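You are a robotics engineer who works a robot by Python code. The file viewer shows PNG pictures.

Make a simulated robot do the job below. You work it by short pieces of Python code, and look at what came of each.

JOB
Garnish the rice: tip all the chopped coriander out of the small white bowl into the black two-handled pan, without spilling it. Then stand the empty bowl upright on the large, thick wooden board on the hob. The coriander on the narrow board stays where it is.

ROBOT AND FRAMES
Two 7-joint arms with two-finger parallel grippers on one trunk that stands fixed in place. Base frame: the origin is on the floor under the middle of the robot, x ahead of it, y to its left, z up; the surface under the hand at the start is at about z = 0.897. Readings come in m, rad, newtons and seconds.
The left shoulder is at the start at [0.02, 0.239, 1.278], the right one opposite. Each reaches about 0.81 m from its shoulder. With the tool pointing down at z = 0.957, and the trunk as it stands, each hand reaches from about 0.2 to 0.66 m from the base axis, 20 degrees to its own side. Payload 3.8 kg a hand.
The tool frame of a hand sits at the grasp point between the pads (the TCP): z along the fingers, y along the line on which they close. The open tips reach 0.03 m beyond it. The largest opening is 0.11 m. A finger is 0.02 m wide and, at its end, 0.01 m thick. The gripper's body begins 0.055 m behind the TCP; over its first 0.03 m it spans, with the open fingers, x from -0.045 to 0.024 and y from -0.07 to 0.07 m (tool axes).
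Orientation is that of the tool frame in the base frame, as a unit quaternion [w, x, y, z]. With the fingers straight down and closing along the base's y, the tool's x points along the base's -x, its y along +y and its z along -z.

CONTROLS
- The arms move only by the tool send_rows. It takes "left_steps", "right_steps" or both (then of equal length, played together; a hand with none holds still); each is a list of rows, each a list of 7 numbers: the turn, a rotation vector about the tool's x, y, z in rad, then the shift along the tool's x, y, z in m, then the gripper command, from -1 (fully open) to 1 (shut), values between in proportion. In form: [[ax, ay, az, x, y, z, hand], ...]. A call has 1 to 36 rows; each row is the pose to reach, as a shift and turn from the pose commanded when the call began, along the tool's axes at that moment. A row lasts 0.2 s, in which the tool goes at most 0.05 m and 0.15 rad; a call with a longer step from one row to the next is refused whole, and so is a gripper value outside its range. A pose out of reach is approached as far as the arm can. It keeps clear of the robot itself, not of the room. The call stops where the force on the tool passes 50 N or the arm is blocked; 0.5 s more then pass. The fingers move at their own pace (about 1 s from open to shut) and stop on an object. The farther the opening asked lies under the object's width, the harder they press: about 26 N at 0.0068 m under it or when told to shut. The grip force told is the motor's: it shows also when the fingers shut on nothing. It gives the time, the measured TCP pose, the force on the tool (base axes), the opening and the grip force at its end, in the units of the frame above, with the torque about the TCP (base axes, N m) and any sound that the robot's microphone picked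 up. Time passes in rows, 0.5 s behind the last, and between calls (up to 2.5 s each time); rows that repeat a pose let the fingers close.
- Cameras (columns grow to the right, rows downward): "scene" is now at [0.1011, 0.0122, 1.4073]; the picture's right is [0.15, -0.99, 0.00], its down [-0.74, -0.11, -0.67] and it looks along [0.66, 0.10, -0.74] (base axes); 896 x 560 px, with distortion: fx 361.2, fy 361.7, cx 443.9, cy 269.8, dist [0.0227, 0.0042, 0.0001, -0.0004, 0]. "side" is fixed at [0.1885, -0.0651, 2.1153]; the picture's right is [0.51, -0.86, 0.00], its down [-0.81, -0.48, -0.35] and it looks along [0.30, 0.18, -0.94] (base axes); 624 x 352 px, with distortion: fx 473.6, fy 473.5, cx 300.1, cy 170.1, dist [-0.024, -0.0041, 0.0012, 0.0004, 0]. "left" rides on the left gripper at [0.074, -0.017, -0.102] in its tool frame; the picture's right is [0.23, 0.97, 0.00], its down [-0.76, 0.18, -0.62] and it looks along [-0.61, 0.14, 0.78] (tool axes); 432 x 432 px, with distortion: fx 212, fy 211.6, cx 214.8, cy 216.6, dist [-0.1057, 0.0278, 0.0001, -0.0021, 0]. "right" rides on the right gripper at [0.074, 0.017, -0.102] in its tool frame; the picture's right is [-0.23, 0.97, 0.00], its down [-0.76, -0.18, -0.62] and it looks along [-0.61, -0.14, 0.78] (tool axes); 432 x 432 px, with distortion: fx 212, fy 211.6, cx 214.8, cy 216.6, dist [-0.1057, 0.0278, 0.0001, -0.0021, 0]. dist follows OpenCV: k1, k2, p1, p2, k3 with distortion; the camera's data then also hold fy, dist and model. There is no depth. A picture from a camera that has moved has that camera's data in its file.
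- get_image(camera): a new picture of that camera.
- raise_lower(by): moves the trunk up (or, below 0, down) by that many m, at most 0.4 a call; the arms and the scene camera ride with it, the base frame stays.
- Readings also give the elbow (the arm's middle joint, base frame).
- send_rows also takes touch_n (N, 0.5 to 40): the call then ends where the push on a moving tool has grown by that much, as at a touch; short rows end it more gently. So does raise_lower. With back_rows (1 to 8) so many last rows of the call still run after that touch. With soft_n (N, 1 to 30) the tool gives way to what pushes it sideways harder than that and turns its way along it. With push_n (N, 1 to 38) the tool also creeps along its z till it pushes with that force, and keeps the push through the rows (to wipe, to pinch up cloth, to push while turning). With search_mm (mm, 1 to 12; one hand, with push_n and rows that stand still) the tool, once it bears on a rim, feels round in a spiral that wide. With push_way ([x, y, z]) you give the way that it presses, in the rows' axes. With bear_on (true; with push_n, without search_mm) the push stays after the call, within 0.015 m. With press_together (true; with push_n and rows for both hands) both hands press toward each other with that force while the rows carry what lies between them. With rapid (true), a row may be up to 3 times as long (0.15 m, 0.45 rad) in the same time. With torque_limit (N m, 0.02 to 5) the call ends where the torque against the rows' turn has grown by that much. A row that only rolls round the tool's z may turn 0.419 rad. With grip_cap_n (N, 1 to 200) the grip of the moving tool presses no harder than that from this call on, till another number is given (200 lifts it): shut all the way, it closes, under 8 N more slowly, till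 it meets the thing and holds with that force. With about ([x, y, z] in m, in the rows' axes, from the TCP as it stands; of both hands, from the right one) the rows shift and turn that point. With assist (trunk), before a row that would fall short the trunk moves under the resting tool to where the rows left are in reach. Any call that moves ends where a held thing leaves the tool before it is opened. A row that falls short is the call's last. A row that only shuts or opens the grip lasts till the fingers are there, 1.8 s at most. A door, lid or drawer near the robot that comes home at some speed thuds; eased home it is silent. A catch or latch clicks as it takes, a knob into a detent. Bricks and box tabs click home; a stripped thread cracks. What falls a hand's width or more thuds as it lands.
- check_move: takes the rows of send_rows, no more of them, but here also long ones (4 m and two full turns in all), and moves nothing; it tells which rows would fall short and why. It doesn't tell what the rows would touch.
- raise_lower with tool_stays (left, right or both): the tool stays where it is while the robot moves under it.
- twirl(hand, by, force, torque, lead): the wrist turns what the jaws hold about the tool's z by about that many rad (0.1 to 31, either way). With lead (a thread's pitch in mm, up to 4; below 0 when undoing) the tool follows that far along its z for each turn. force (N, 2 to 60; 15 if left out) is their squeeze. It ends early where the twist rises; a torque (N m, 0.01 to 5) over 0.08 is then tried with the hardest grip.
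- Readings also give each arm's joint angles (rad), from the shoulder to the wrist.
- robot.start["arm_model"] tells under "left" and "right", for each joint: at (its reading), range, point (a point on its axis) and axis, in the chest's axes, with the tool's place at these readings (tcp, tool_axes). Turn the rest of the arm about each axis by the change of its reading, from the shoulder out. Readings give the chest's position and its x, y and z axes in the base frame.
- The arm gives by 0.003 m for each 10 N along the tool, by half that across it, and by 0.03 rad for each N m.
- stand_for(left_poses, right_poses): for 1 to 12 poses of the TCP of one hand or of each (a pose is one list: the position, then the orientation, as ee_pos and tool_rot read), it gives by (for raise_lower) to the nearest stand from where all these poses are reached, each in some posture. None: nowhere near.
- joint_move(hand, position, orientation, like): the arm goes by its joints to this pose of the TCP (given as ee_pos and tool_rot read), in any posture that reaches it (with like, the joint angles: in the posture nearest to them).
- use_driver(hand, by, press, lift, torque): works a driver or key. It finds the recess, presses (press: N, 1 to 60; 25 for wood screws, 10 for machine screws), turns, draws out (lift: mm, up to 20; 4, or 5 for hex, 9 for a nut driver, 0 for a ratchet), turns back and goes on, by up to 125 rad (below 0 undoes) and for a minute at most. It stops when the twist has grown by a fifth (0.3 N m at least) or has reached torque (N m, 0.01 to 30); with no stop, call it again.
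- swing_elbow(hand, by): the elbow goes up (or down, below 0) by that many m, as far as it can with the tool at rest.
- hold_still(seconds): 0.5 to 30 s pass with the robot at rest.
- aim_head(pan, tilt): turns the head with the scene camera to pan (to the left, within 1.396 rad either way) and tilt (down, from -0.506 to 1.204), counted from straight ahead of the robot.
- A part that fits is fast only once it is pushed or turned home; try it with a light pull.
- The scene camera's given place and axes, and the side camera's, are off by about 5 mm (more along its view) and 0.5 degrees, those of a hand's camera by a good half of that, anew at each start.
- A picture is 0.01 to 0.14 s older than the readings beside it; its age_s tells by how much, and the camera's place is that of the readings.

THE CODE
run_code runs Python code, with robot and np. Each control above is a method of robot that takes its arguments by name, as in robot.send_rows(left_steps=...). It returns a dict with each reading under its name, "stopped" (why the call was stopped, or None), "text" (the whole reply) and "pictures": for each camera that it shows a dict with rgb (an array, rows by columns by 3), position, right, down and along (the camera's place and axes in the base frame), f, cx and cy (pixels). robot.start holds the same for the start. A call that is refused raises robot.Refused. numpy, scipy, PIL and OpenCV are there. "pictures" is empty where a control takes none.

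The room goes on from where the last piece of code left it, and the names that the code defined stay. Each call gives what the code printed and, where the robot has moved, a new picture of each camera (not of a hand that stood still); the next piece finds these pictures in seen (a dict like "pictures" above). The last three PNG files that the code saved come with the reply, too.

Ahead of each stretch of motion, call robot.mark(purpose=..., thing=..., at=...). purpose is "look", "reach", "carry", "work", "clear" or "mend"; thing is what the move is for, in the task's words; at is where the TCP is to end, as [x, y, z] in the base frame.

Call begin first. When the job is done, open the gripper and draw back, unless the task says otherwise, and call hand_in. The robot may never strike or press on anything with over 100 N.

Request:
begin()

```text
The code runs in /workdir/runs/start0.
time_s: 0.0
left_ee_pos: [0.287, 0.4134, 1.3491]
left_tool_rot: [0.0, 0.0, 1.0, 0.0]
left_contact_force: [0.7, -0.5, -0.2]
left_ft_torque: [-0.02, 0.02, 0.03]
left_grip_width: 0.1101
left_finger_force: 0.1
left_joint angles: [0.206, 2.166, 0.215, 1.89, 2.276, -1.751, 0.389]
left_elbow: [0.0109, 0.4975, 1.468]
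right_ee_pos: [0.4207, 0.0207, 1.3178]
right_tool_rot: [0.0, -0.001, 1.0, 0.0]
right_contact_force: [-0.4, 0.2, -0.2]
right_ft_torque: [0.02, -0.01, -0.02]
right_grip_width: 0.1099
right_finger_force: 0.0
right_joint angles: [1.955, 0.096, -1.368, 1.3, -1.248, 1.888, -1.847]
right_elbow: [0.319, -0.2403, 1.4077]
trunk travel left (down, up): [-0.375, 0.195]
chest position: [0.0006, 0.0004, 1.2783]
chest axes: [[1.0, -0.0002, 0.0], [0.0002, 1.0, 0.0], [0.0, 0.0, 1.0]]
head pan, tilt: [0.15, 0.841]
at 0 s; pictures: scene, right, left, side
```

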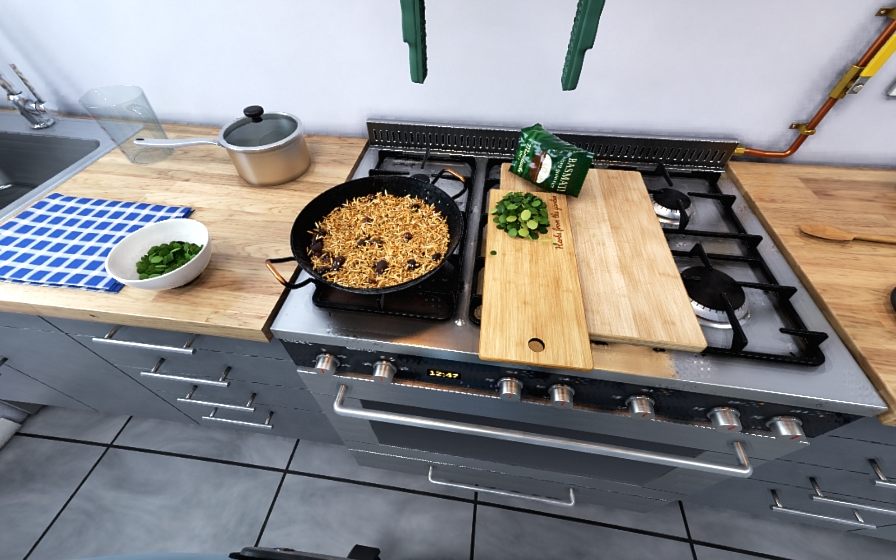

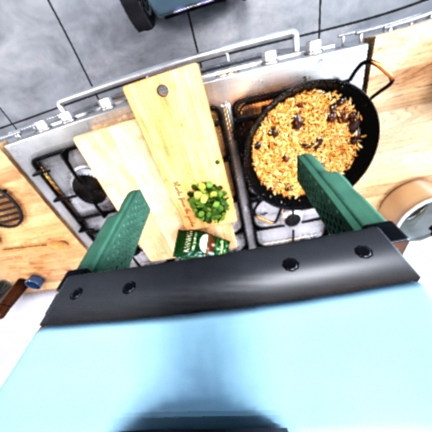

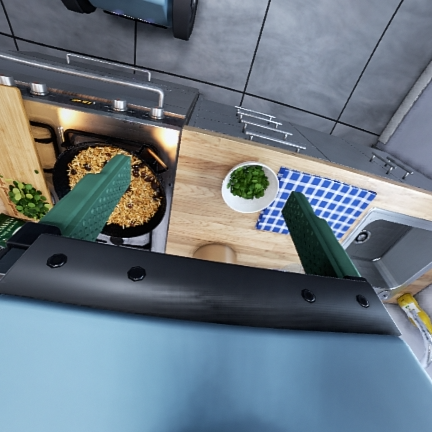

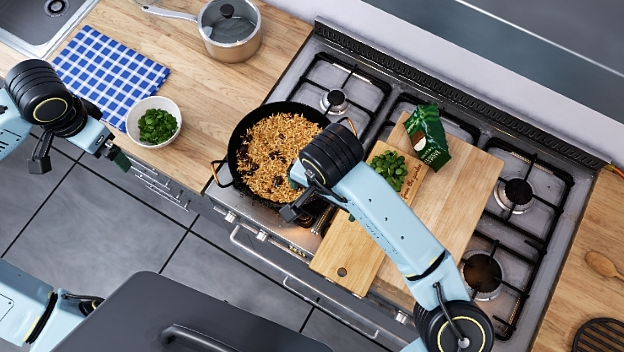

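```python
import cv2, pprint
from PIL import Image
S=robot.start
print(S.keys())
for k,v in S['pictures'].items():
    print(k,{a:(b if a!='rgb' else b.shape) for a,b in v.items()})
pprint.pprint(S['arm_model'])
P0=S['pictures']
def crop(p,box,s,name):
    x0,y0,x1,y1=box
    im=cv2.resize(np.array(p['rgb'])[y0:y1,x0:x1],None,fx=s,fy=s,interpolation=cv2.INTER_CUBIC)
    Image.fromarray(im).save(name)
crop(P0['scene'],(80,160,320,320),5,'a.png')
crop(P0['scene'],(250,90,750,390),2.6,'b.png')
crop(P0['left'],(190,130,320,260),7,'c.png')
```

```text
dict_keys(['stopped', 'text', 'time_s', 'left_ee_pos', 'left_tool_rot', 'left_contact_force', 'left_ft_torque', 'left_grip_width', 'left_finger_force', 'left_joint angles', 'left_elbow', 'right_ee_pos', 'right_tool_rot', 'right_contact_force', 'right_ft_torque', 'right_grip_width', 'right_finger_force', 'right_joint angles', 'right_elbow', 'trunk travel left (down, up)', 'chest position', 'chest axes', 'head pan, tilt', 'pictures', 'arm_model'])
scene {'position': array([0.1011, 0.0122, 1.4073]), 'right': array([ 0.1498, -0.9887,  0.    ]), 'down': array([-0.7366, -0.1116, -0.667 ]), 'along': array([ 0.6595,  0.0999, -0.745 ]), 'f': 361.2, 'cx': 443.9, 'cy': 269.8, 'fy': 361.7, 'dist': array([ 0.0227,  0.0042,  0.0001, -0.0004,  0.    ]), 'model': 'radial', 'age_s': 0.085, 'rgb': (560, 896, 3)}
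right {'position': array([0.3483, 0.0379, 1.4199]), 'right': array([2.276e-01, 9.738e-01, 2.000e-04]), 'down': array([ 0.7614, -0.1781,  0.6232]), 'along': array([ 0.6069, -0.1417, -0.782 ]), 'f': 212.0, 'cx': 214.8, 'cy': 216.6, 'fy': 211.6, 'dist': array([-1.057e-01,  2.780e-02,  1.000e-04, -2.100e-03,  0.000e+00]), 'model': 'radial', 'age_s': 0.079, 'rgb': (432, 432, 3)}
left {'position': array([0.2121, 0.3949, 1.4518]), 'right': array([-0.2272,  0.9738, -0.0013]), 'down': array([0.7603, 0.1782, 0.6246]), 'along': array([ 0.6085,  0.1409, -0.7809]), 'f': 212.0, 'cx': 214.8, 'cy': 216.6, 'fy': 211.6, 'dist': array([-1.057e-01,  2.780e-02,  1.000e-04, -2.100e-03,  0.000e+00]), 'model': 'radial', 'age_s': 0.105, 'rgb': (432, 432, 3)}
side {'position': array([ 0.1885, -0.0651,  2.1153]), 'right': array([ 0.5066, -0.8622,  0.    ]), 'down': array([-0.8089, -0.4753, -0.346 ]), 'along': array([ 0.2983,  0.1753, -0.9382]), 'f': 473.6, 'cx': 300.1, 'cy': 170.1, 'fy': 473.5, 'dist': array([-0.024 , -0.0041,  0.0012,  0.0004,  0.    ]), 'model': 'radial', 'age_s': 0.076, 'rgb': (352, 624, 3)}
{'left': {'at': [0.20543,
                 2.16648,
                 0.21468,
                 1.88949,
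                 2.27643,
                 -1.75126,
                 0.38903],
          'axis': [[0.0, -1.0, 0.0],
                   [0.979, 0.0, 0.204],
                   [0.1144, -0.8277, -0.5493],
                   [0.3735, 0.5483, -0.7483],
                   [-0.9101, 0.3728, -0.1811],
                   [-0.379, -0.9254, -0.0005],
                   [-0.0016, 0.0002, 1.0]],
          'point': [[0.02, 0.1698, 0.0],
                    [0.02, 0.2388, 0.0],
                    [0.0089, 0.3189, 0.0531],
                    [0.0103, 0.5021, 0.1881],
                    [0.1023, 0.4888, 0.2242],
                    [0.2865, 0.4133, 0.2609],
                    [0.2866, 0.4133, 0.2059]],
          'range': [[-1.15192, 2.96706],
                    [-0.40143, 2.56563],
                    [-2.56563, 2.56563],
                    [0.03491, 2.51327],
                    [-2.86234, 2.86234],
                    [-2.00713, 2.00713],
                    [-3.00197, 3.00197]],
          'slides': [False, False, False, False, False, False, False],
          'tcp': [0.2868, 0.4133, 0.0709],
          'tool_axes': [[-1.0, -0.0004, -0.0016],
                        [-0.0004, 1.0, -0.0002],
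                        [0.0016, -0.0002, -1.0]]},
 'right': {'at': [1.95547,
                  0.09599,
                  -1.36799,
                  1.29957,
                  -1.24878,
                  1.88932,
                  -1.84603],
           'axis': [[0.0, -1.0, 0.0],
                    [0.3753, 0.0, -0.9269],
                    [0.9226, -0.0958, 0.3736],
                    [-0.3855, -0.2004, 0.9007],
                    [0.2582, 0.9137, 0.3138],
                    [-0.9623, 0.2719, 0.0001],
                    [0.0001, 0.0007, -1.0]],
           'point': [[0.02, -0.1698, 0.0],
                     [0.02, -0.2388, 0.0],
                     [0.1092, -0.2481, 0.0361],
                     [0.3178, -0.2409, 0.127],
                     [0.3686, -0.1643, 0.1658],
                     [0.4208, 0.0206, 0.2293],
                     [0.4208, 0.0206, 0.1743]],
           'range': [[-1.15192, 2.96706],
                     [-0.40143, 2.56563],
                     [-2.56563, 2.56563],
                     [0.03491, 2.51327],
                     [-2.86234, 2.86234],
                     [-2.00713, 2.00713],
                     [-3.00197, 3.00197]],
           'slides': [False, False, False, False, False, False, False],
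           'tcp': [0.4209, 0.0207, 0.0393],
           'tool_axes': [[-1.0, 0.0, -0.0001],
                         [0.0, 1.0, 0.0007],
                         [0.0001, 0.0007, -1.0]]}}
at 0 s; pictures: a.png, b.png, c.png
```

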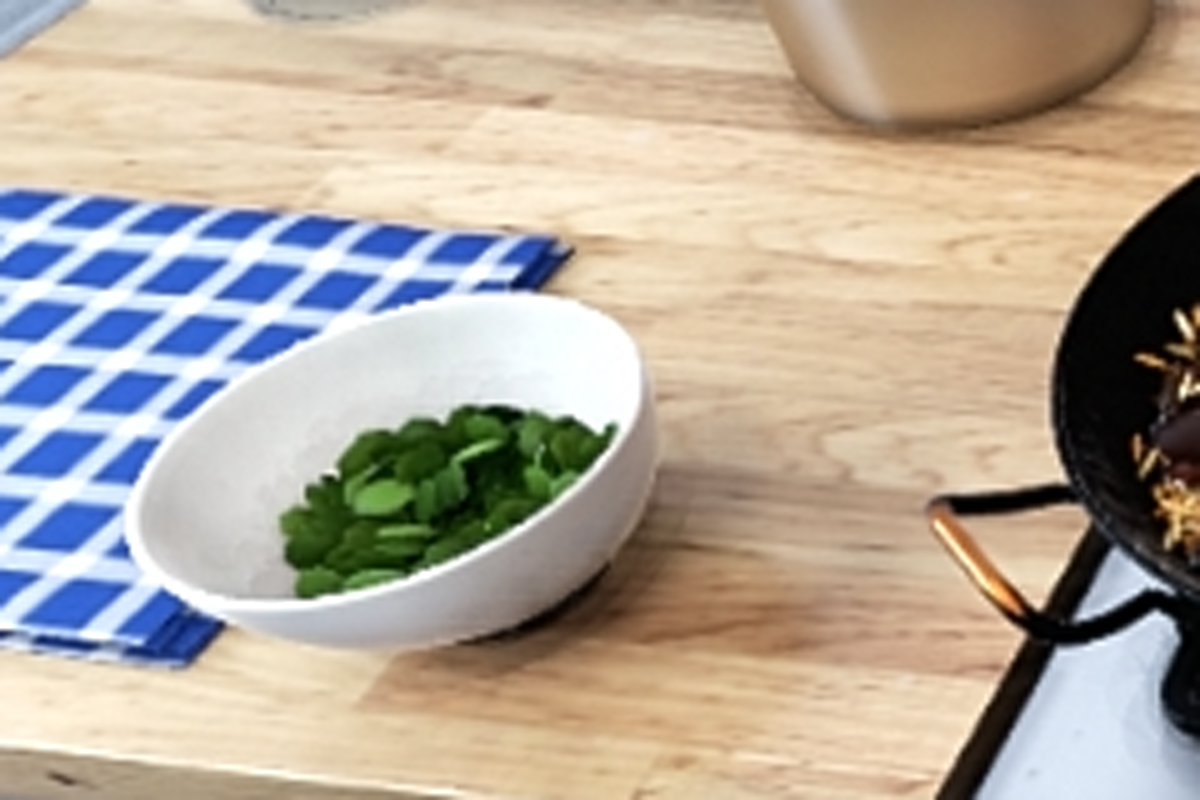

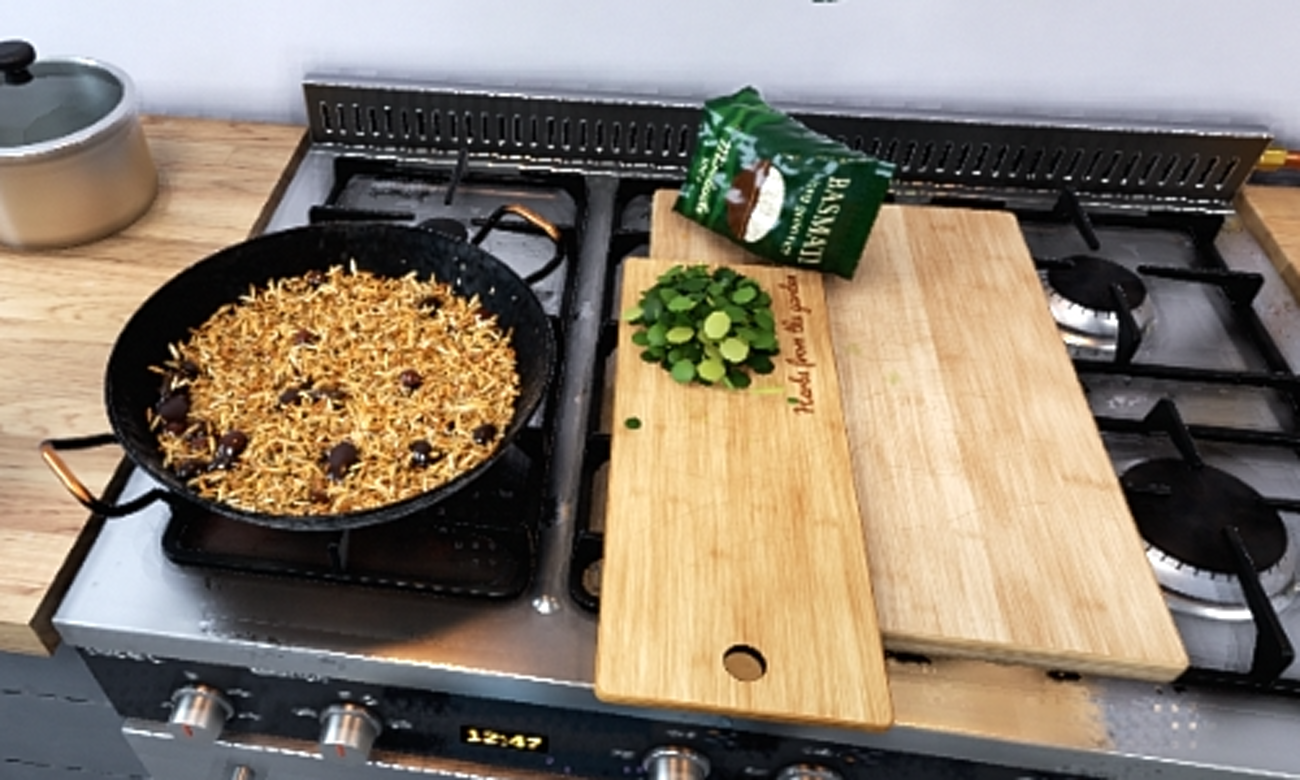

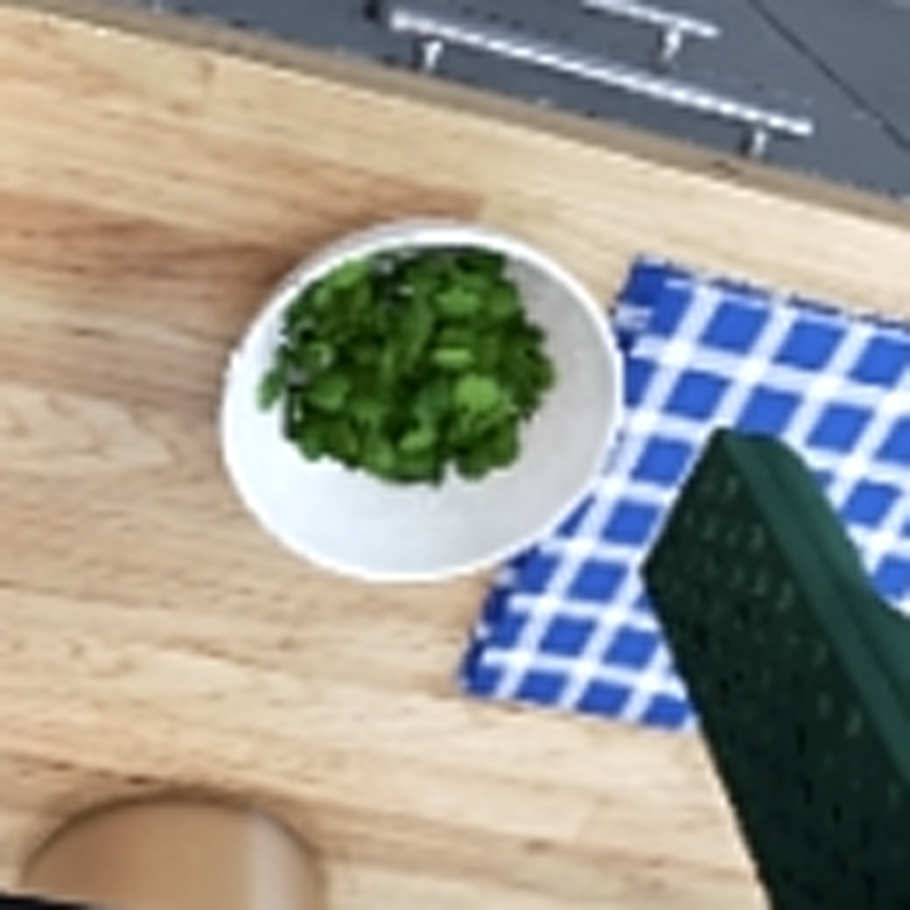

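```python
crop(P0['side'],(100,70,210,180),8,'a.png')
crop(P0['side'],(190,70,540,330),3.5,'b.png')
crop(P0['right'],(50,30,410,290),3.5,'c.png')
```

```text
at 0 s; pictures: a.png, b.png, c.png
```

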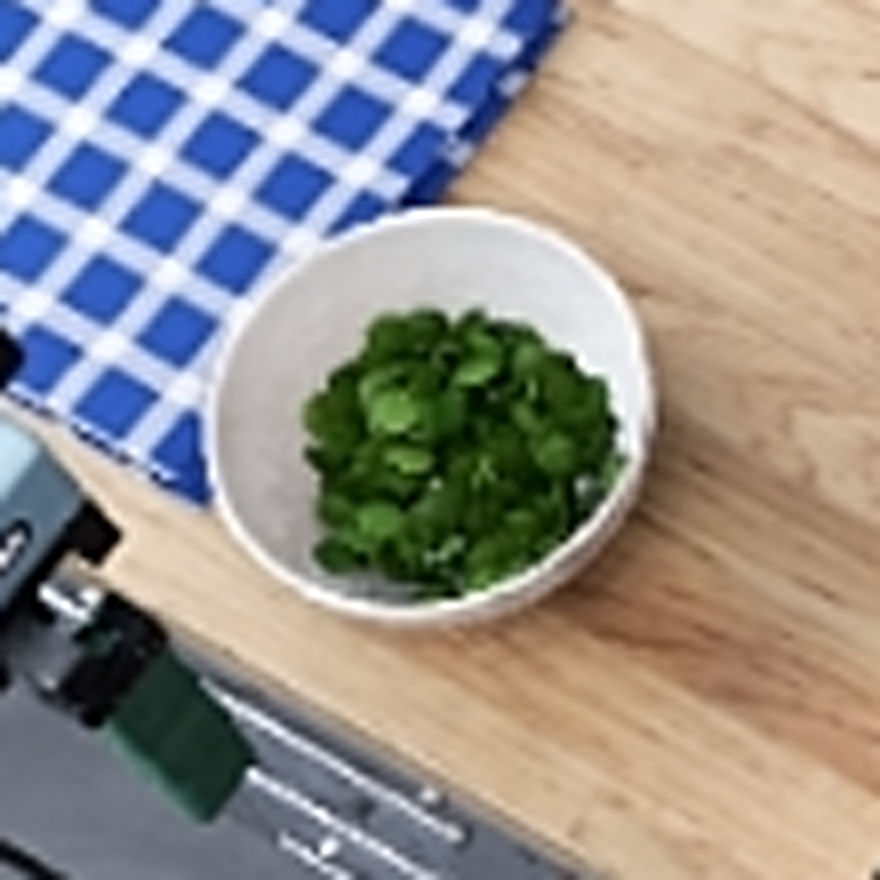

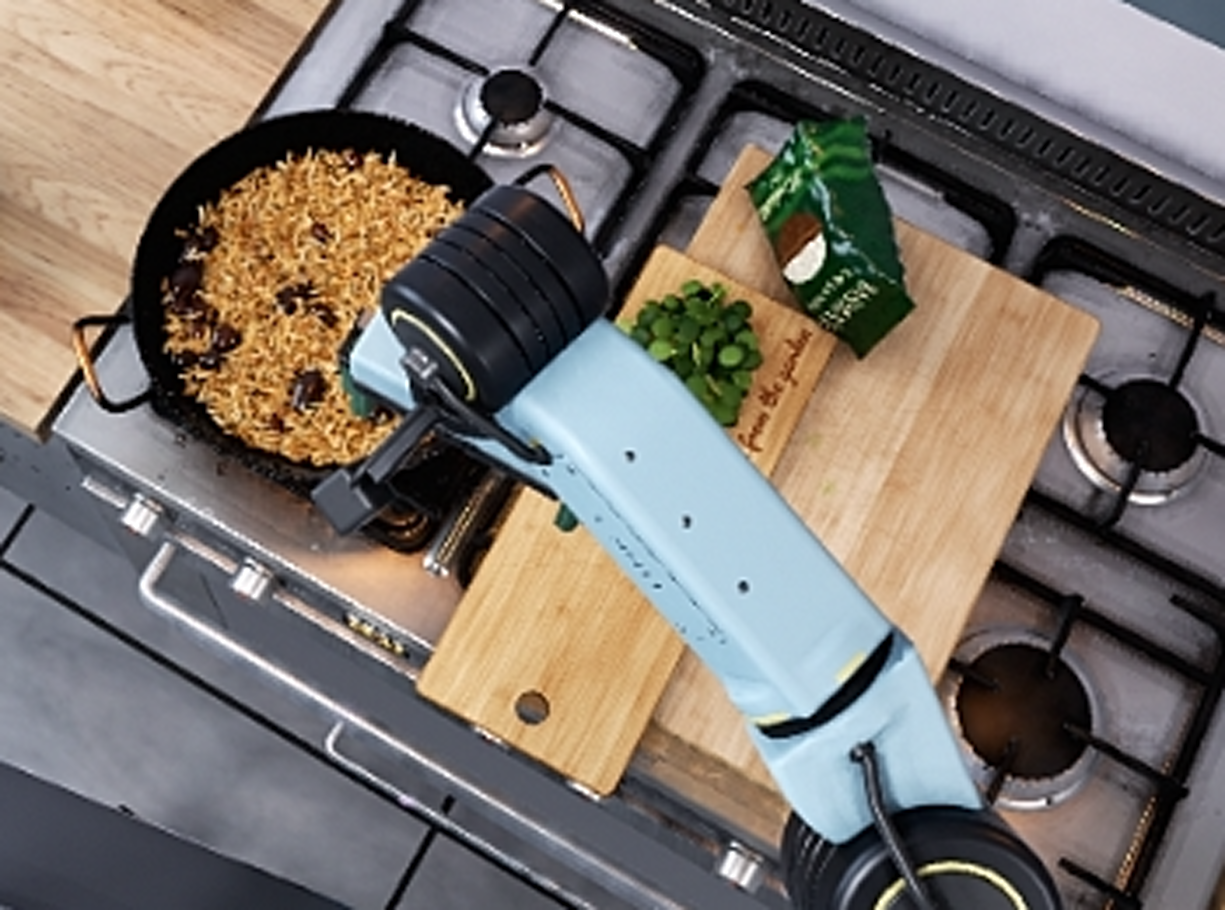

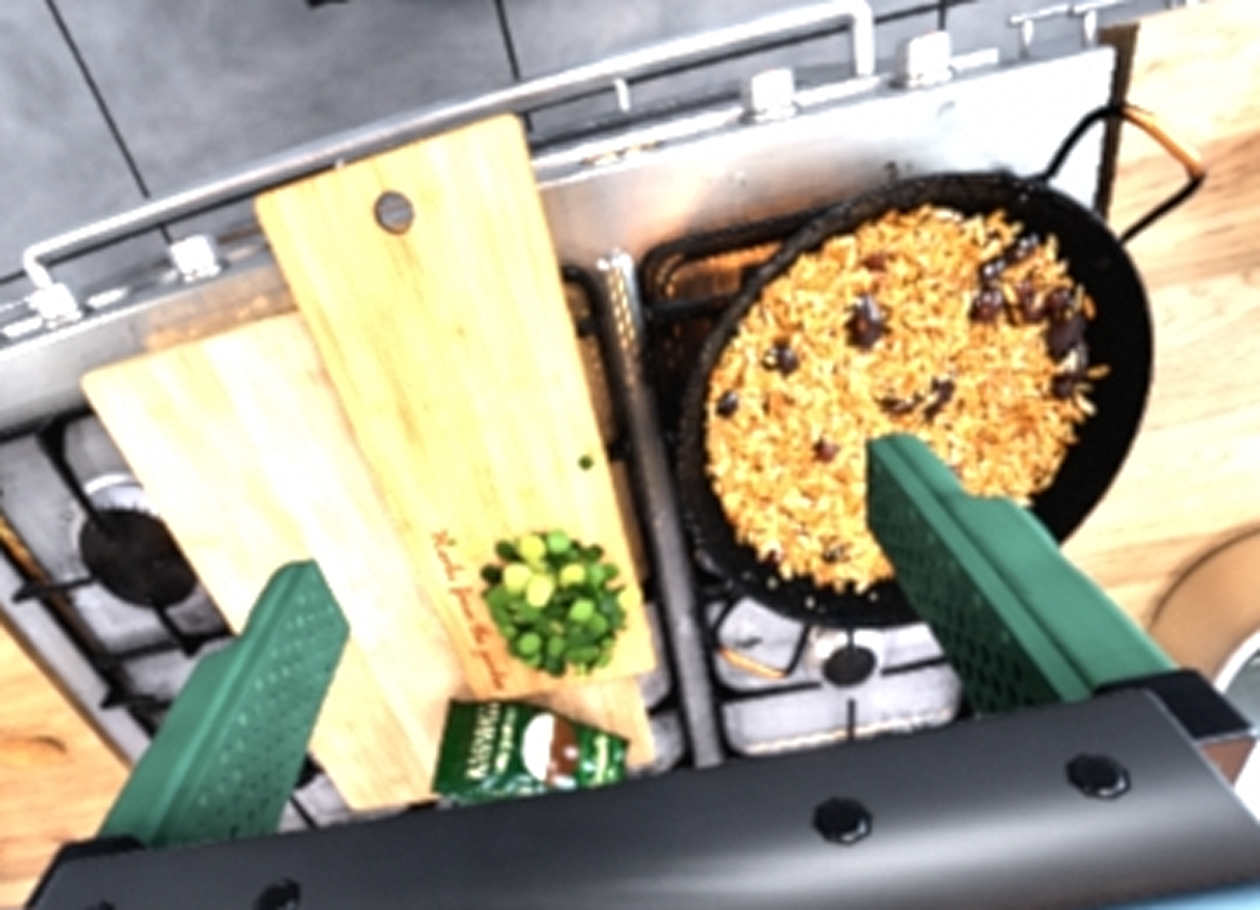

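```python
from scipy.spatial.transform import Rotation as Rot
from scipy.optimize import least_squares
np.set_printoptions(precision=4,suppress=True,linewidth=160)
def Kof(p): return np.array([[p['f'],0,p['cx']],[0,p['fy'],p['cy']],[0,0,1.]])
def Rc(p): return np.array([p['right'],p['down'],p['along']]).T
def ray(p,uv):
    n=cv2.undistortPointsIter(np.array(uv,float).reshape(-1,1,2),Kof(p),np.array(p['dist'],float),None,None,(3,100,1e-9)).reshape(-1,2)
    d=np.c_[n,np.ones(len(n))]@Rc(p).T
    return d/np.linalg.norm(d,axis=1,keepdims=True)
def proj(p,X):
    X=np.array(X,float).reshape(-1,3)
    c=(X-p['position'])@Rc(p)
    return cv2.projectPoints(c,np.zeros(3),np.zeros(3),Kof(p),np.array(p['dist'],float))[0].reshape(-1,2)
def onz(p,uv,z):
    d=ray(p,uv); t=(z-p['position'][2])/d[:,2]
    return p['position']+d*t[:,None]
def tri(obs):
    A=np.zeros((3,3));b=np.zeros(3)
    for p,uv in obs:
        d=ray(p,uv)[0];M=np.eye(3)-np.outer(d,d);A+=M;b+=M@p['position']
    X=np.linalg.solve(A,b)
    return X,[np.round(proj(p,X)[0]-np.array(uv).ravel(),1) for p,uv in obs]
def un(pts,x0,y0,s): return (np.array(pts,float)+.5)/s-.5+[x0,y0]
sc,sd,le,ri=P0['scene'],P0['side'],P0['left'],P0['right']
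scB=lambda *p:un(p,250,90,2.6); sdB=lambda *p:un(p,190,70,3.5); riC=lambda *p:un(p,50,30,3.5)
scA=lambda *p:un(p,80,160,5); sdA=lambda *p:un(p,100,70,8); leC=lambda *p:un(p,190,130,7)
F={'hole':[(sc,scB(745,662)),(sd,sdB(532,707)),(ri,riC(394,212))],
'narrow FL':[(sc,scB(595,693)),(sd,sdB(416,686)),(ri,riC(518,112))],
'narrow FR':[(sc,scB(893,724)),(sd,sdB(611,793)),(ri,riC(254,198))],
'narrow BL':[(sc,scB(624,258)),(sd,sdB(660,243)),(ri,riC(655,670))],
'narrow BR':[(sc,scB(822,272)),(sd,sdB(838,338)),(ri,riC(475,698))],
'big FR':[(sc,scB(1189,664)),(ri,riC(80,378))],
'big BR':[(sc,scB(1014,213)),(sd,sdB(1102,319)),(ri,riC(352,810))],
'big BL':[(sc,scB(654,190)),(sd,sdB(749,143))],
'leaf':[(sc,scB(633,423)),(ri,riC(586,462))],
'raisin':[(sc,scB(342,458)),(sd,sdB(306,388)),(ri,riC(866,322))],
'raisin2':[(sc,scB(410,380)),(ri,riC(824,450))],
'handleL':[(sc,scB(68,478)),(sd,sdB(85,365)),(ri,riC(1165,140))],
'handleR':[(sc,scB(533,220)),(sd,sdB(568,200)),(ri,riC(752,664))],
'cloth1':[(sc,scA(572,248)),(le,leC(462,690)),(sd,sdA(572,12))],
'cloth2':[(sc,scA(188,665)),(le,leC(638,260))],
'leafbowl':[(sc,scA(383,497)),(le,leC(478,394)),(sd,sdA(393,410))],
'hobFL':[(sc,scB(52,622)),(sd,sdB(52,424)),(ri,riC(1113,48))],
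}
for k,v in F.items(): print(k,*tri(v))
rim_sc=scA((126,520),(150,460),(200,408),(270,358),(350,318),(440,297),(520,292),(590,306),(632,345),(646,395),(632,445),(590,492),(520,540),(440,578),(350,603),(260,612),(190,603),(145,570))
rim_le=leC((222,420),(240,350),(290,285),(360,240),(440,226),(520,245),(585,295),(620,370),(612,450),(565,515),(490,562),(400,580),(320,566),(255,510))
rim_sd=sdA((205,430),(225,340),(280,270),(360,220),(450,207),(540,228),(610,285),(648,370),(642,450),(605,520),(540,582),(450,615),(370,614),(290,585),(230,520))
def fitcirc(obs,x0):
    def res(x):
        r=[]
        for p,uv in obs:
            X=onz(p,uv,x[2]); r+=list(np.linalg.norm(X[:,:2]-x[:2],axis=1)-x[3])
        return np.array(r)
    o=least_squares(res,x0); return o.x,np.std(o.fun)
print(fitcirc([(sc,rim_sc),(le,rim_le),(sd,rim_sd)],[.45,.5,.95,.06]))
print(fitcirc([(sc,rim_sc),(le,rim_le)],[.45,.5,.95,.06]))
for z in (.94,.95,.96):
    for p,uv in [(sc,rim_sc),(le,rim_le),(sd,rim_sd)]:
        X=onz(p,uv,z);o=least_squares(lambda x:np.linalg.norm(X[:,:2]-x[:2],axis=1)-x[2],[.45,.5,.06]);print(z,o.x,np.std(o.fun))
pan_sc=scB((105,390),(125,325),(180,270),(260,235),(360,221),(450,238),(520,282),(555,345),(545,410),(500,465),(420,510),(320,530),(220,518),(145,475))
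pan_sd=sdB((132,290),(150,220),(200,158),(270,120),(350,110),(430,132),(485,172),(150,370))
pan_ri=riC((680,480),(690,380),(740,290),(820,215),(920,175),(1020,178),(1100,222),(1145,300),(1152,380),(1120,470),(1070,535),(880,628),(780,615),(710,565))
print(fitcirc([(sc,pan_sc),(ri,pan_ri),(sd,pan_sd)],[.5,.2,1,.15]))
```

```text
hole [ 0.378  -0.0719  0.9639] [array([-3. , -1.8]), array([0.9, 2. ]), array([0.2, 0.5])]
narrow FL [0.3501 0.0055 0.9584] [array([-2.7, -1.5]), array([0.3, 2. ]), array([-0.2,  1.6])]
narrow FR [ 0.3525 -0.1442  0.9664] [array([-3.4, -2.4]), array([0.2, 2.4]), array([-0.1,  1.3])]
narrow BL [0.7379 0.0131 0.9574] [array([-0.5, -0.2]), array([0.9, 0.8]), array([0.7, 0. ])]
narrow BR [ 0.7306 -0.1376  0.9648] [array([-1.6,  0. ]), array([0.8, 1.6]), array([0.4, 0.9])]
big FR [ 0.4138 -0.3075  0.9579] [array([-2.3,  0.4]), array([-1.2,  0.5])]
big BR [ 0.8494 -0.3042  0.9569] [array([-1.8, -0.3]), array([1. , 1.8]), array([0.4, 0.5])]
big BL [ 0.855  -0.0061  0.9488] [array([-0.7, -0.2]), array([0.5, 0.3])]
leaf [ 0.547  -0.0046  0.9626] [array([-0.9,  0. ]), array([-0.7,  0.2])]
raisin [0.5039 0.1872 0.9432] [array([-2.1,  0.1]), array([0.9, 1.3]), array([0.2, 1.3])]
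raisin2 [0.5781 0.1537 0.9511] [array([-0.5, -0.1]), array([-0.4,  0.1])]
handleL [0.4262 0.3268 0.988 ] [array([-2.7, -0.4]), array([0.2, 0.7]), array([-1.6,  1.6])]
handleR [0.7139 0.0853 1.0002] [array([-0.9,  0.2]), array([0.7, 0.7]), array([0.4, 0.5])]
cloth1 [0.6497 0.6465 0.9035] [array([ 0.8, -2.9]), array([ 1.5, -1.4]), array([1. , 0.6])]
cloth2 [0.4167 0.6364 0.9007] [array([ 2.3, -2.4]), array([ 1. , -1.5])]
leafbowl [0.475  0.5858 0.9353] [array([ 1.5, -3. ]), array([ 2.1, -0.8]), array([1.1, 1.4])]
hobFL [0.3922 0.3599 0.8778] [array([-1.5, -0.5]), array([-0.4,  1.7]), array([-0.8,  2.8])]
(array([0.4747, 0.5595, 0.9651, 0.077 ]), np.float64(0.004319556415243881))
(array([0.4712, 0.5533, 0.9694, 0.0765]), np.float64(0.0035796707011206057))
0.94 [0.4917 0.5911 0.0815] 0.0012533591078553279
0.94 [0.4925 0.561  0.0813] 0.001124344689928796
0.94 [0.4822 0.5788 0.0779] 0.0013200774477743135
0.95 [0.4833 0.5787 0.0798] 0.001226537813015688
0.95 [0.487  0.5577 0.0797] 0.001102376251282261
0.95 [0.4797 0.5733 0.0772] 0.0013088456137936683
0.96 [0.4749 0.5663 0.078 ] 0.001199716518176091
0.96 [0.4815 0.5545 0.0781] 0.0010804078126357504
0.96 [0.4772 0.5678 0.0766] 0.0012976137798124548
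(array([0.5709, 0.2037, 0.9776, 0.1527]), np.float64(0.002474438845264911))
at 0 s; pictures: none, as the robot has not moved
```

```python
import copy
def adj(p,d):
    q=dict(p); R=Rot.from_rotvec(d[3:]).as_matrix()@Rc(p)
    q['position']=p['position']+d[:3]; q['right'],q['down'],q['along']=R.T; return q
cams=[sc,sd,le,ri]; sig=[(.004,.007),(.004,.007),(.0025,.004),(.0025,.004)]
idx=lambda p:[i for i,c in enumerate(cams) if c is p][0]
names=list(F)
X0=np.array([tri(F[k])[0] for k in names])
def unpack(x):
    C=[adj(c,x[6*i:6*i+6]) for i,c in enumerate(cams)]
    return C,x[24:28],x[28:32],x[32:].reshape(-1,3)
def res(x):
    C,b,pn,X=unpack(x); r=[]
    for i in range(4): r+=list(x[6*i:6*i+3]/sig[i][0])+list(x[6*i+3:6*i+6]/sig[i][1])
    for k,Xk in zip(names,X):
        for p,uv in F[k]: r+=list((proj(C[idx(p)],Xk)[0]-uv.ravel())/0.8)
        if k.startswith('cloth'): r.append((Xk[2]-0.900)/.004)
    for p,uv in [(sc,rim_sc),(le,rim_le),(sd,rim_sd)]:
        Y=onz(C[idx(p)],uv,b[2]); r+=list((np.linalg.norm(Y[:,:2]-b[:2],axis=1)-b[3])/.002)
    for p,uv in [(sc,pan_sc),(ri,pan_ri),(sd,pan_sd)]:
        Y=onz(C[idx(p)],uv,pn[2]); r+=list((np.linalg.norm(Y[:,:2]-pn[:2],axis=1)-pn[3])/.003)
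    return np.array(r)
o=least_squares(res,np.r_[np.zeros(24),.475,.56,.965,.077,.571,.204,.978,.153,X0.ravel()])
C,bw,pn,X=unpack(o.x)
print(o.x[:24].reshape(4,6)); print('bowl',bw,'pan',pn,'rms',np.sqrt(np.mean(o.fun**2)))
for k,x in zip(names,X): print(k,x)
def circ(c,r,z,n=90):
    t=np.linspace(0,2*np.pi,n); return np.c_[c[0]+r*np.cos(t),c[1]+r*np.sin(t),np.full(n,z)]
def overlay(p,box,s,curves,name):
    x0,y0,x1,y1=box
    im=cv2.resize(np.array(p['rgb'])[y0:y1,x0:x1],None,fx=s,fy=s,interpolation=cv2.INTER_CUBIC)
    for cu,col in curves:
        uv=(proj(p,cu)-[x0,y0]+.5)*s-.5
        cv2.polylines(im,[np.round(uv).astype(np.int32)],False,col,1,cv2.LINE_AA)
    Image.fromarray(im).save(name)
H=bw[2]-.897
prof=[(bw[3],0),(bw[3]-.003,.012),(bw[3]-.008,.025),(bw[3]-.017,.04),(bw[3]-.03,.053),(.036,H)]
overlay(C[0],(95,205,225,305),9,[(circ(bw,r,bw[2]-d),(255,0,0)) for r,d in prof],'a.png')
crop(sc,(95,205,225,305),9,'b.png')
```

```text
[[ 0.0052  0.0029  0.0026 -0.0008  0.0068 -0.0059]
 [-0.0016 -0.0002 -0.0003 -0.0052  0.0025 -0.0016]
 [-0.0013  0.0014 -0.0015  0.0003  0.0048  0.0014]
 [-0.0001 -0.0024 -0.     -0.0031 -0.0001  0.001 ]]
bowl [0.4698 0.5519 0.9718 0.0756] pan [0.5651 0.1978 0.9857 0.1491] rms 0.522274078934617
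hole [ 0.3766 -0.0747  0.9661]
narrow FL [0.348  0.0027 0.9639]
narrow FR [ 0.3513 -0.1473  0.967 ]
narrow BL [0.7321 0.0095 0.9614]
narrow BR [ 0.727  -0.1407  0.9669]
big FR [ 0.414  -0.3086  0.9601]
big BR [ 0.8474 -0.3082  0.9562]
big BL [ 0.8484 -0.0104  0.9511]
leaf [ 0.5452 -0.0062  0.9665]
raisin [0.4975 0.1798 0.9547]
raisin2 [0.5757 0.1506 0.9554]
handleL [0.4213 0.3158 0.9999]
handleR [0.7068 0.0808 1.0059]
cloth1 [0.6473 0.643  0.9009]
cloth2 [0.4166 0.6367 0.9007]
leafbowl [0.4717 0.581  0.9373]
hobFL [0.3872 0.3479 0.8929]
at 0 s; pictures: a.png, b.png
```

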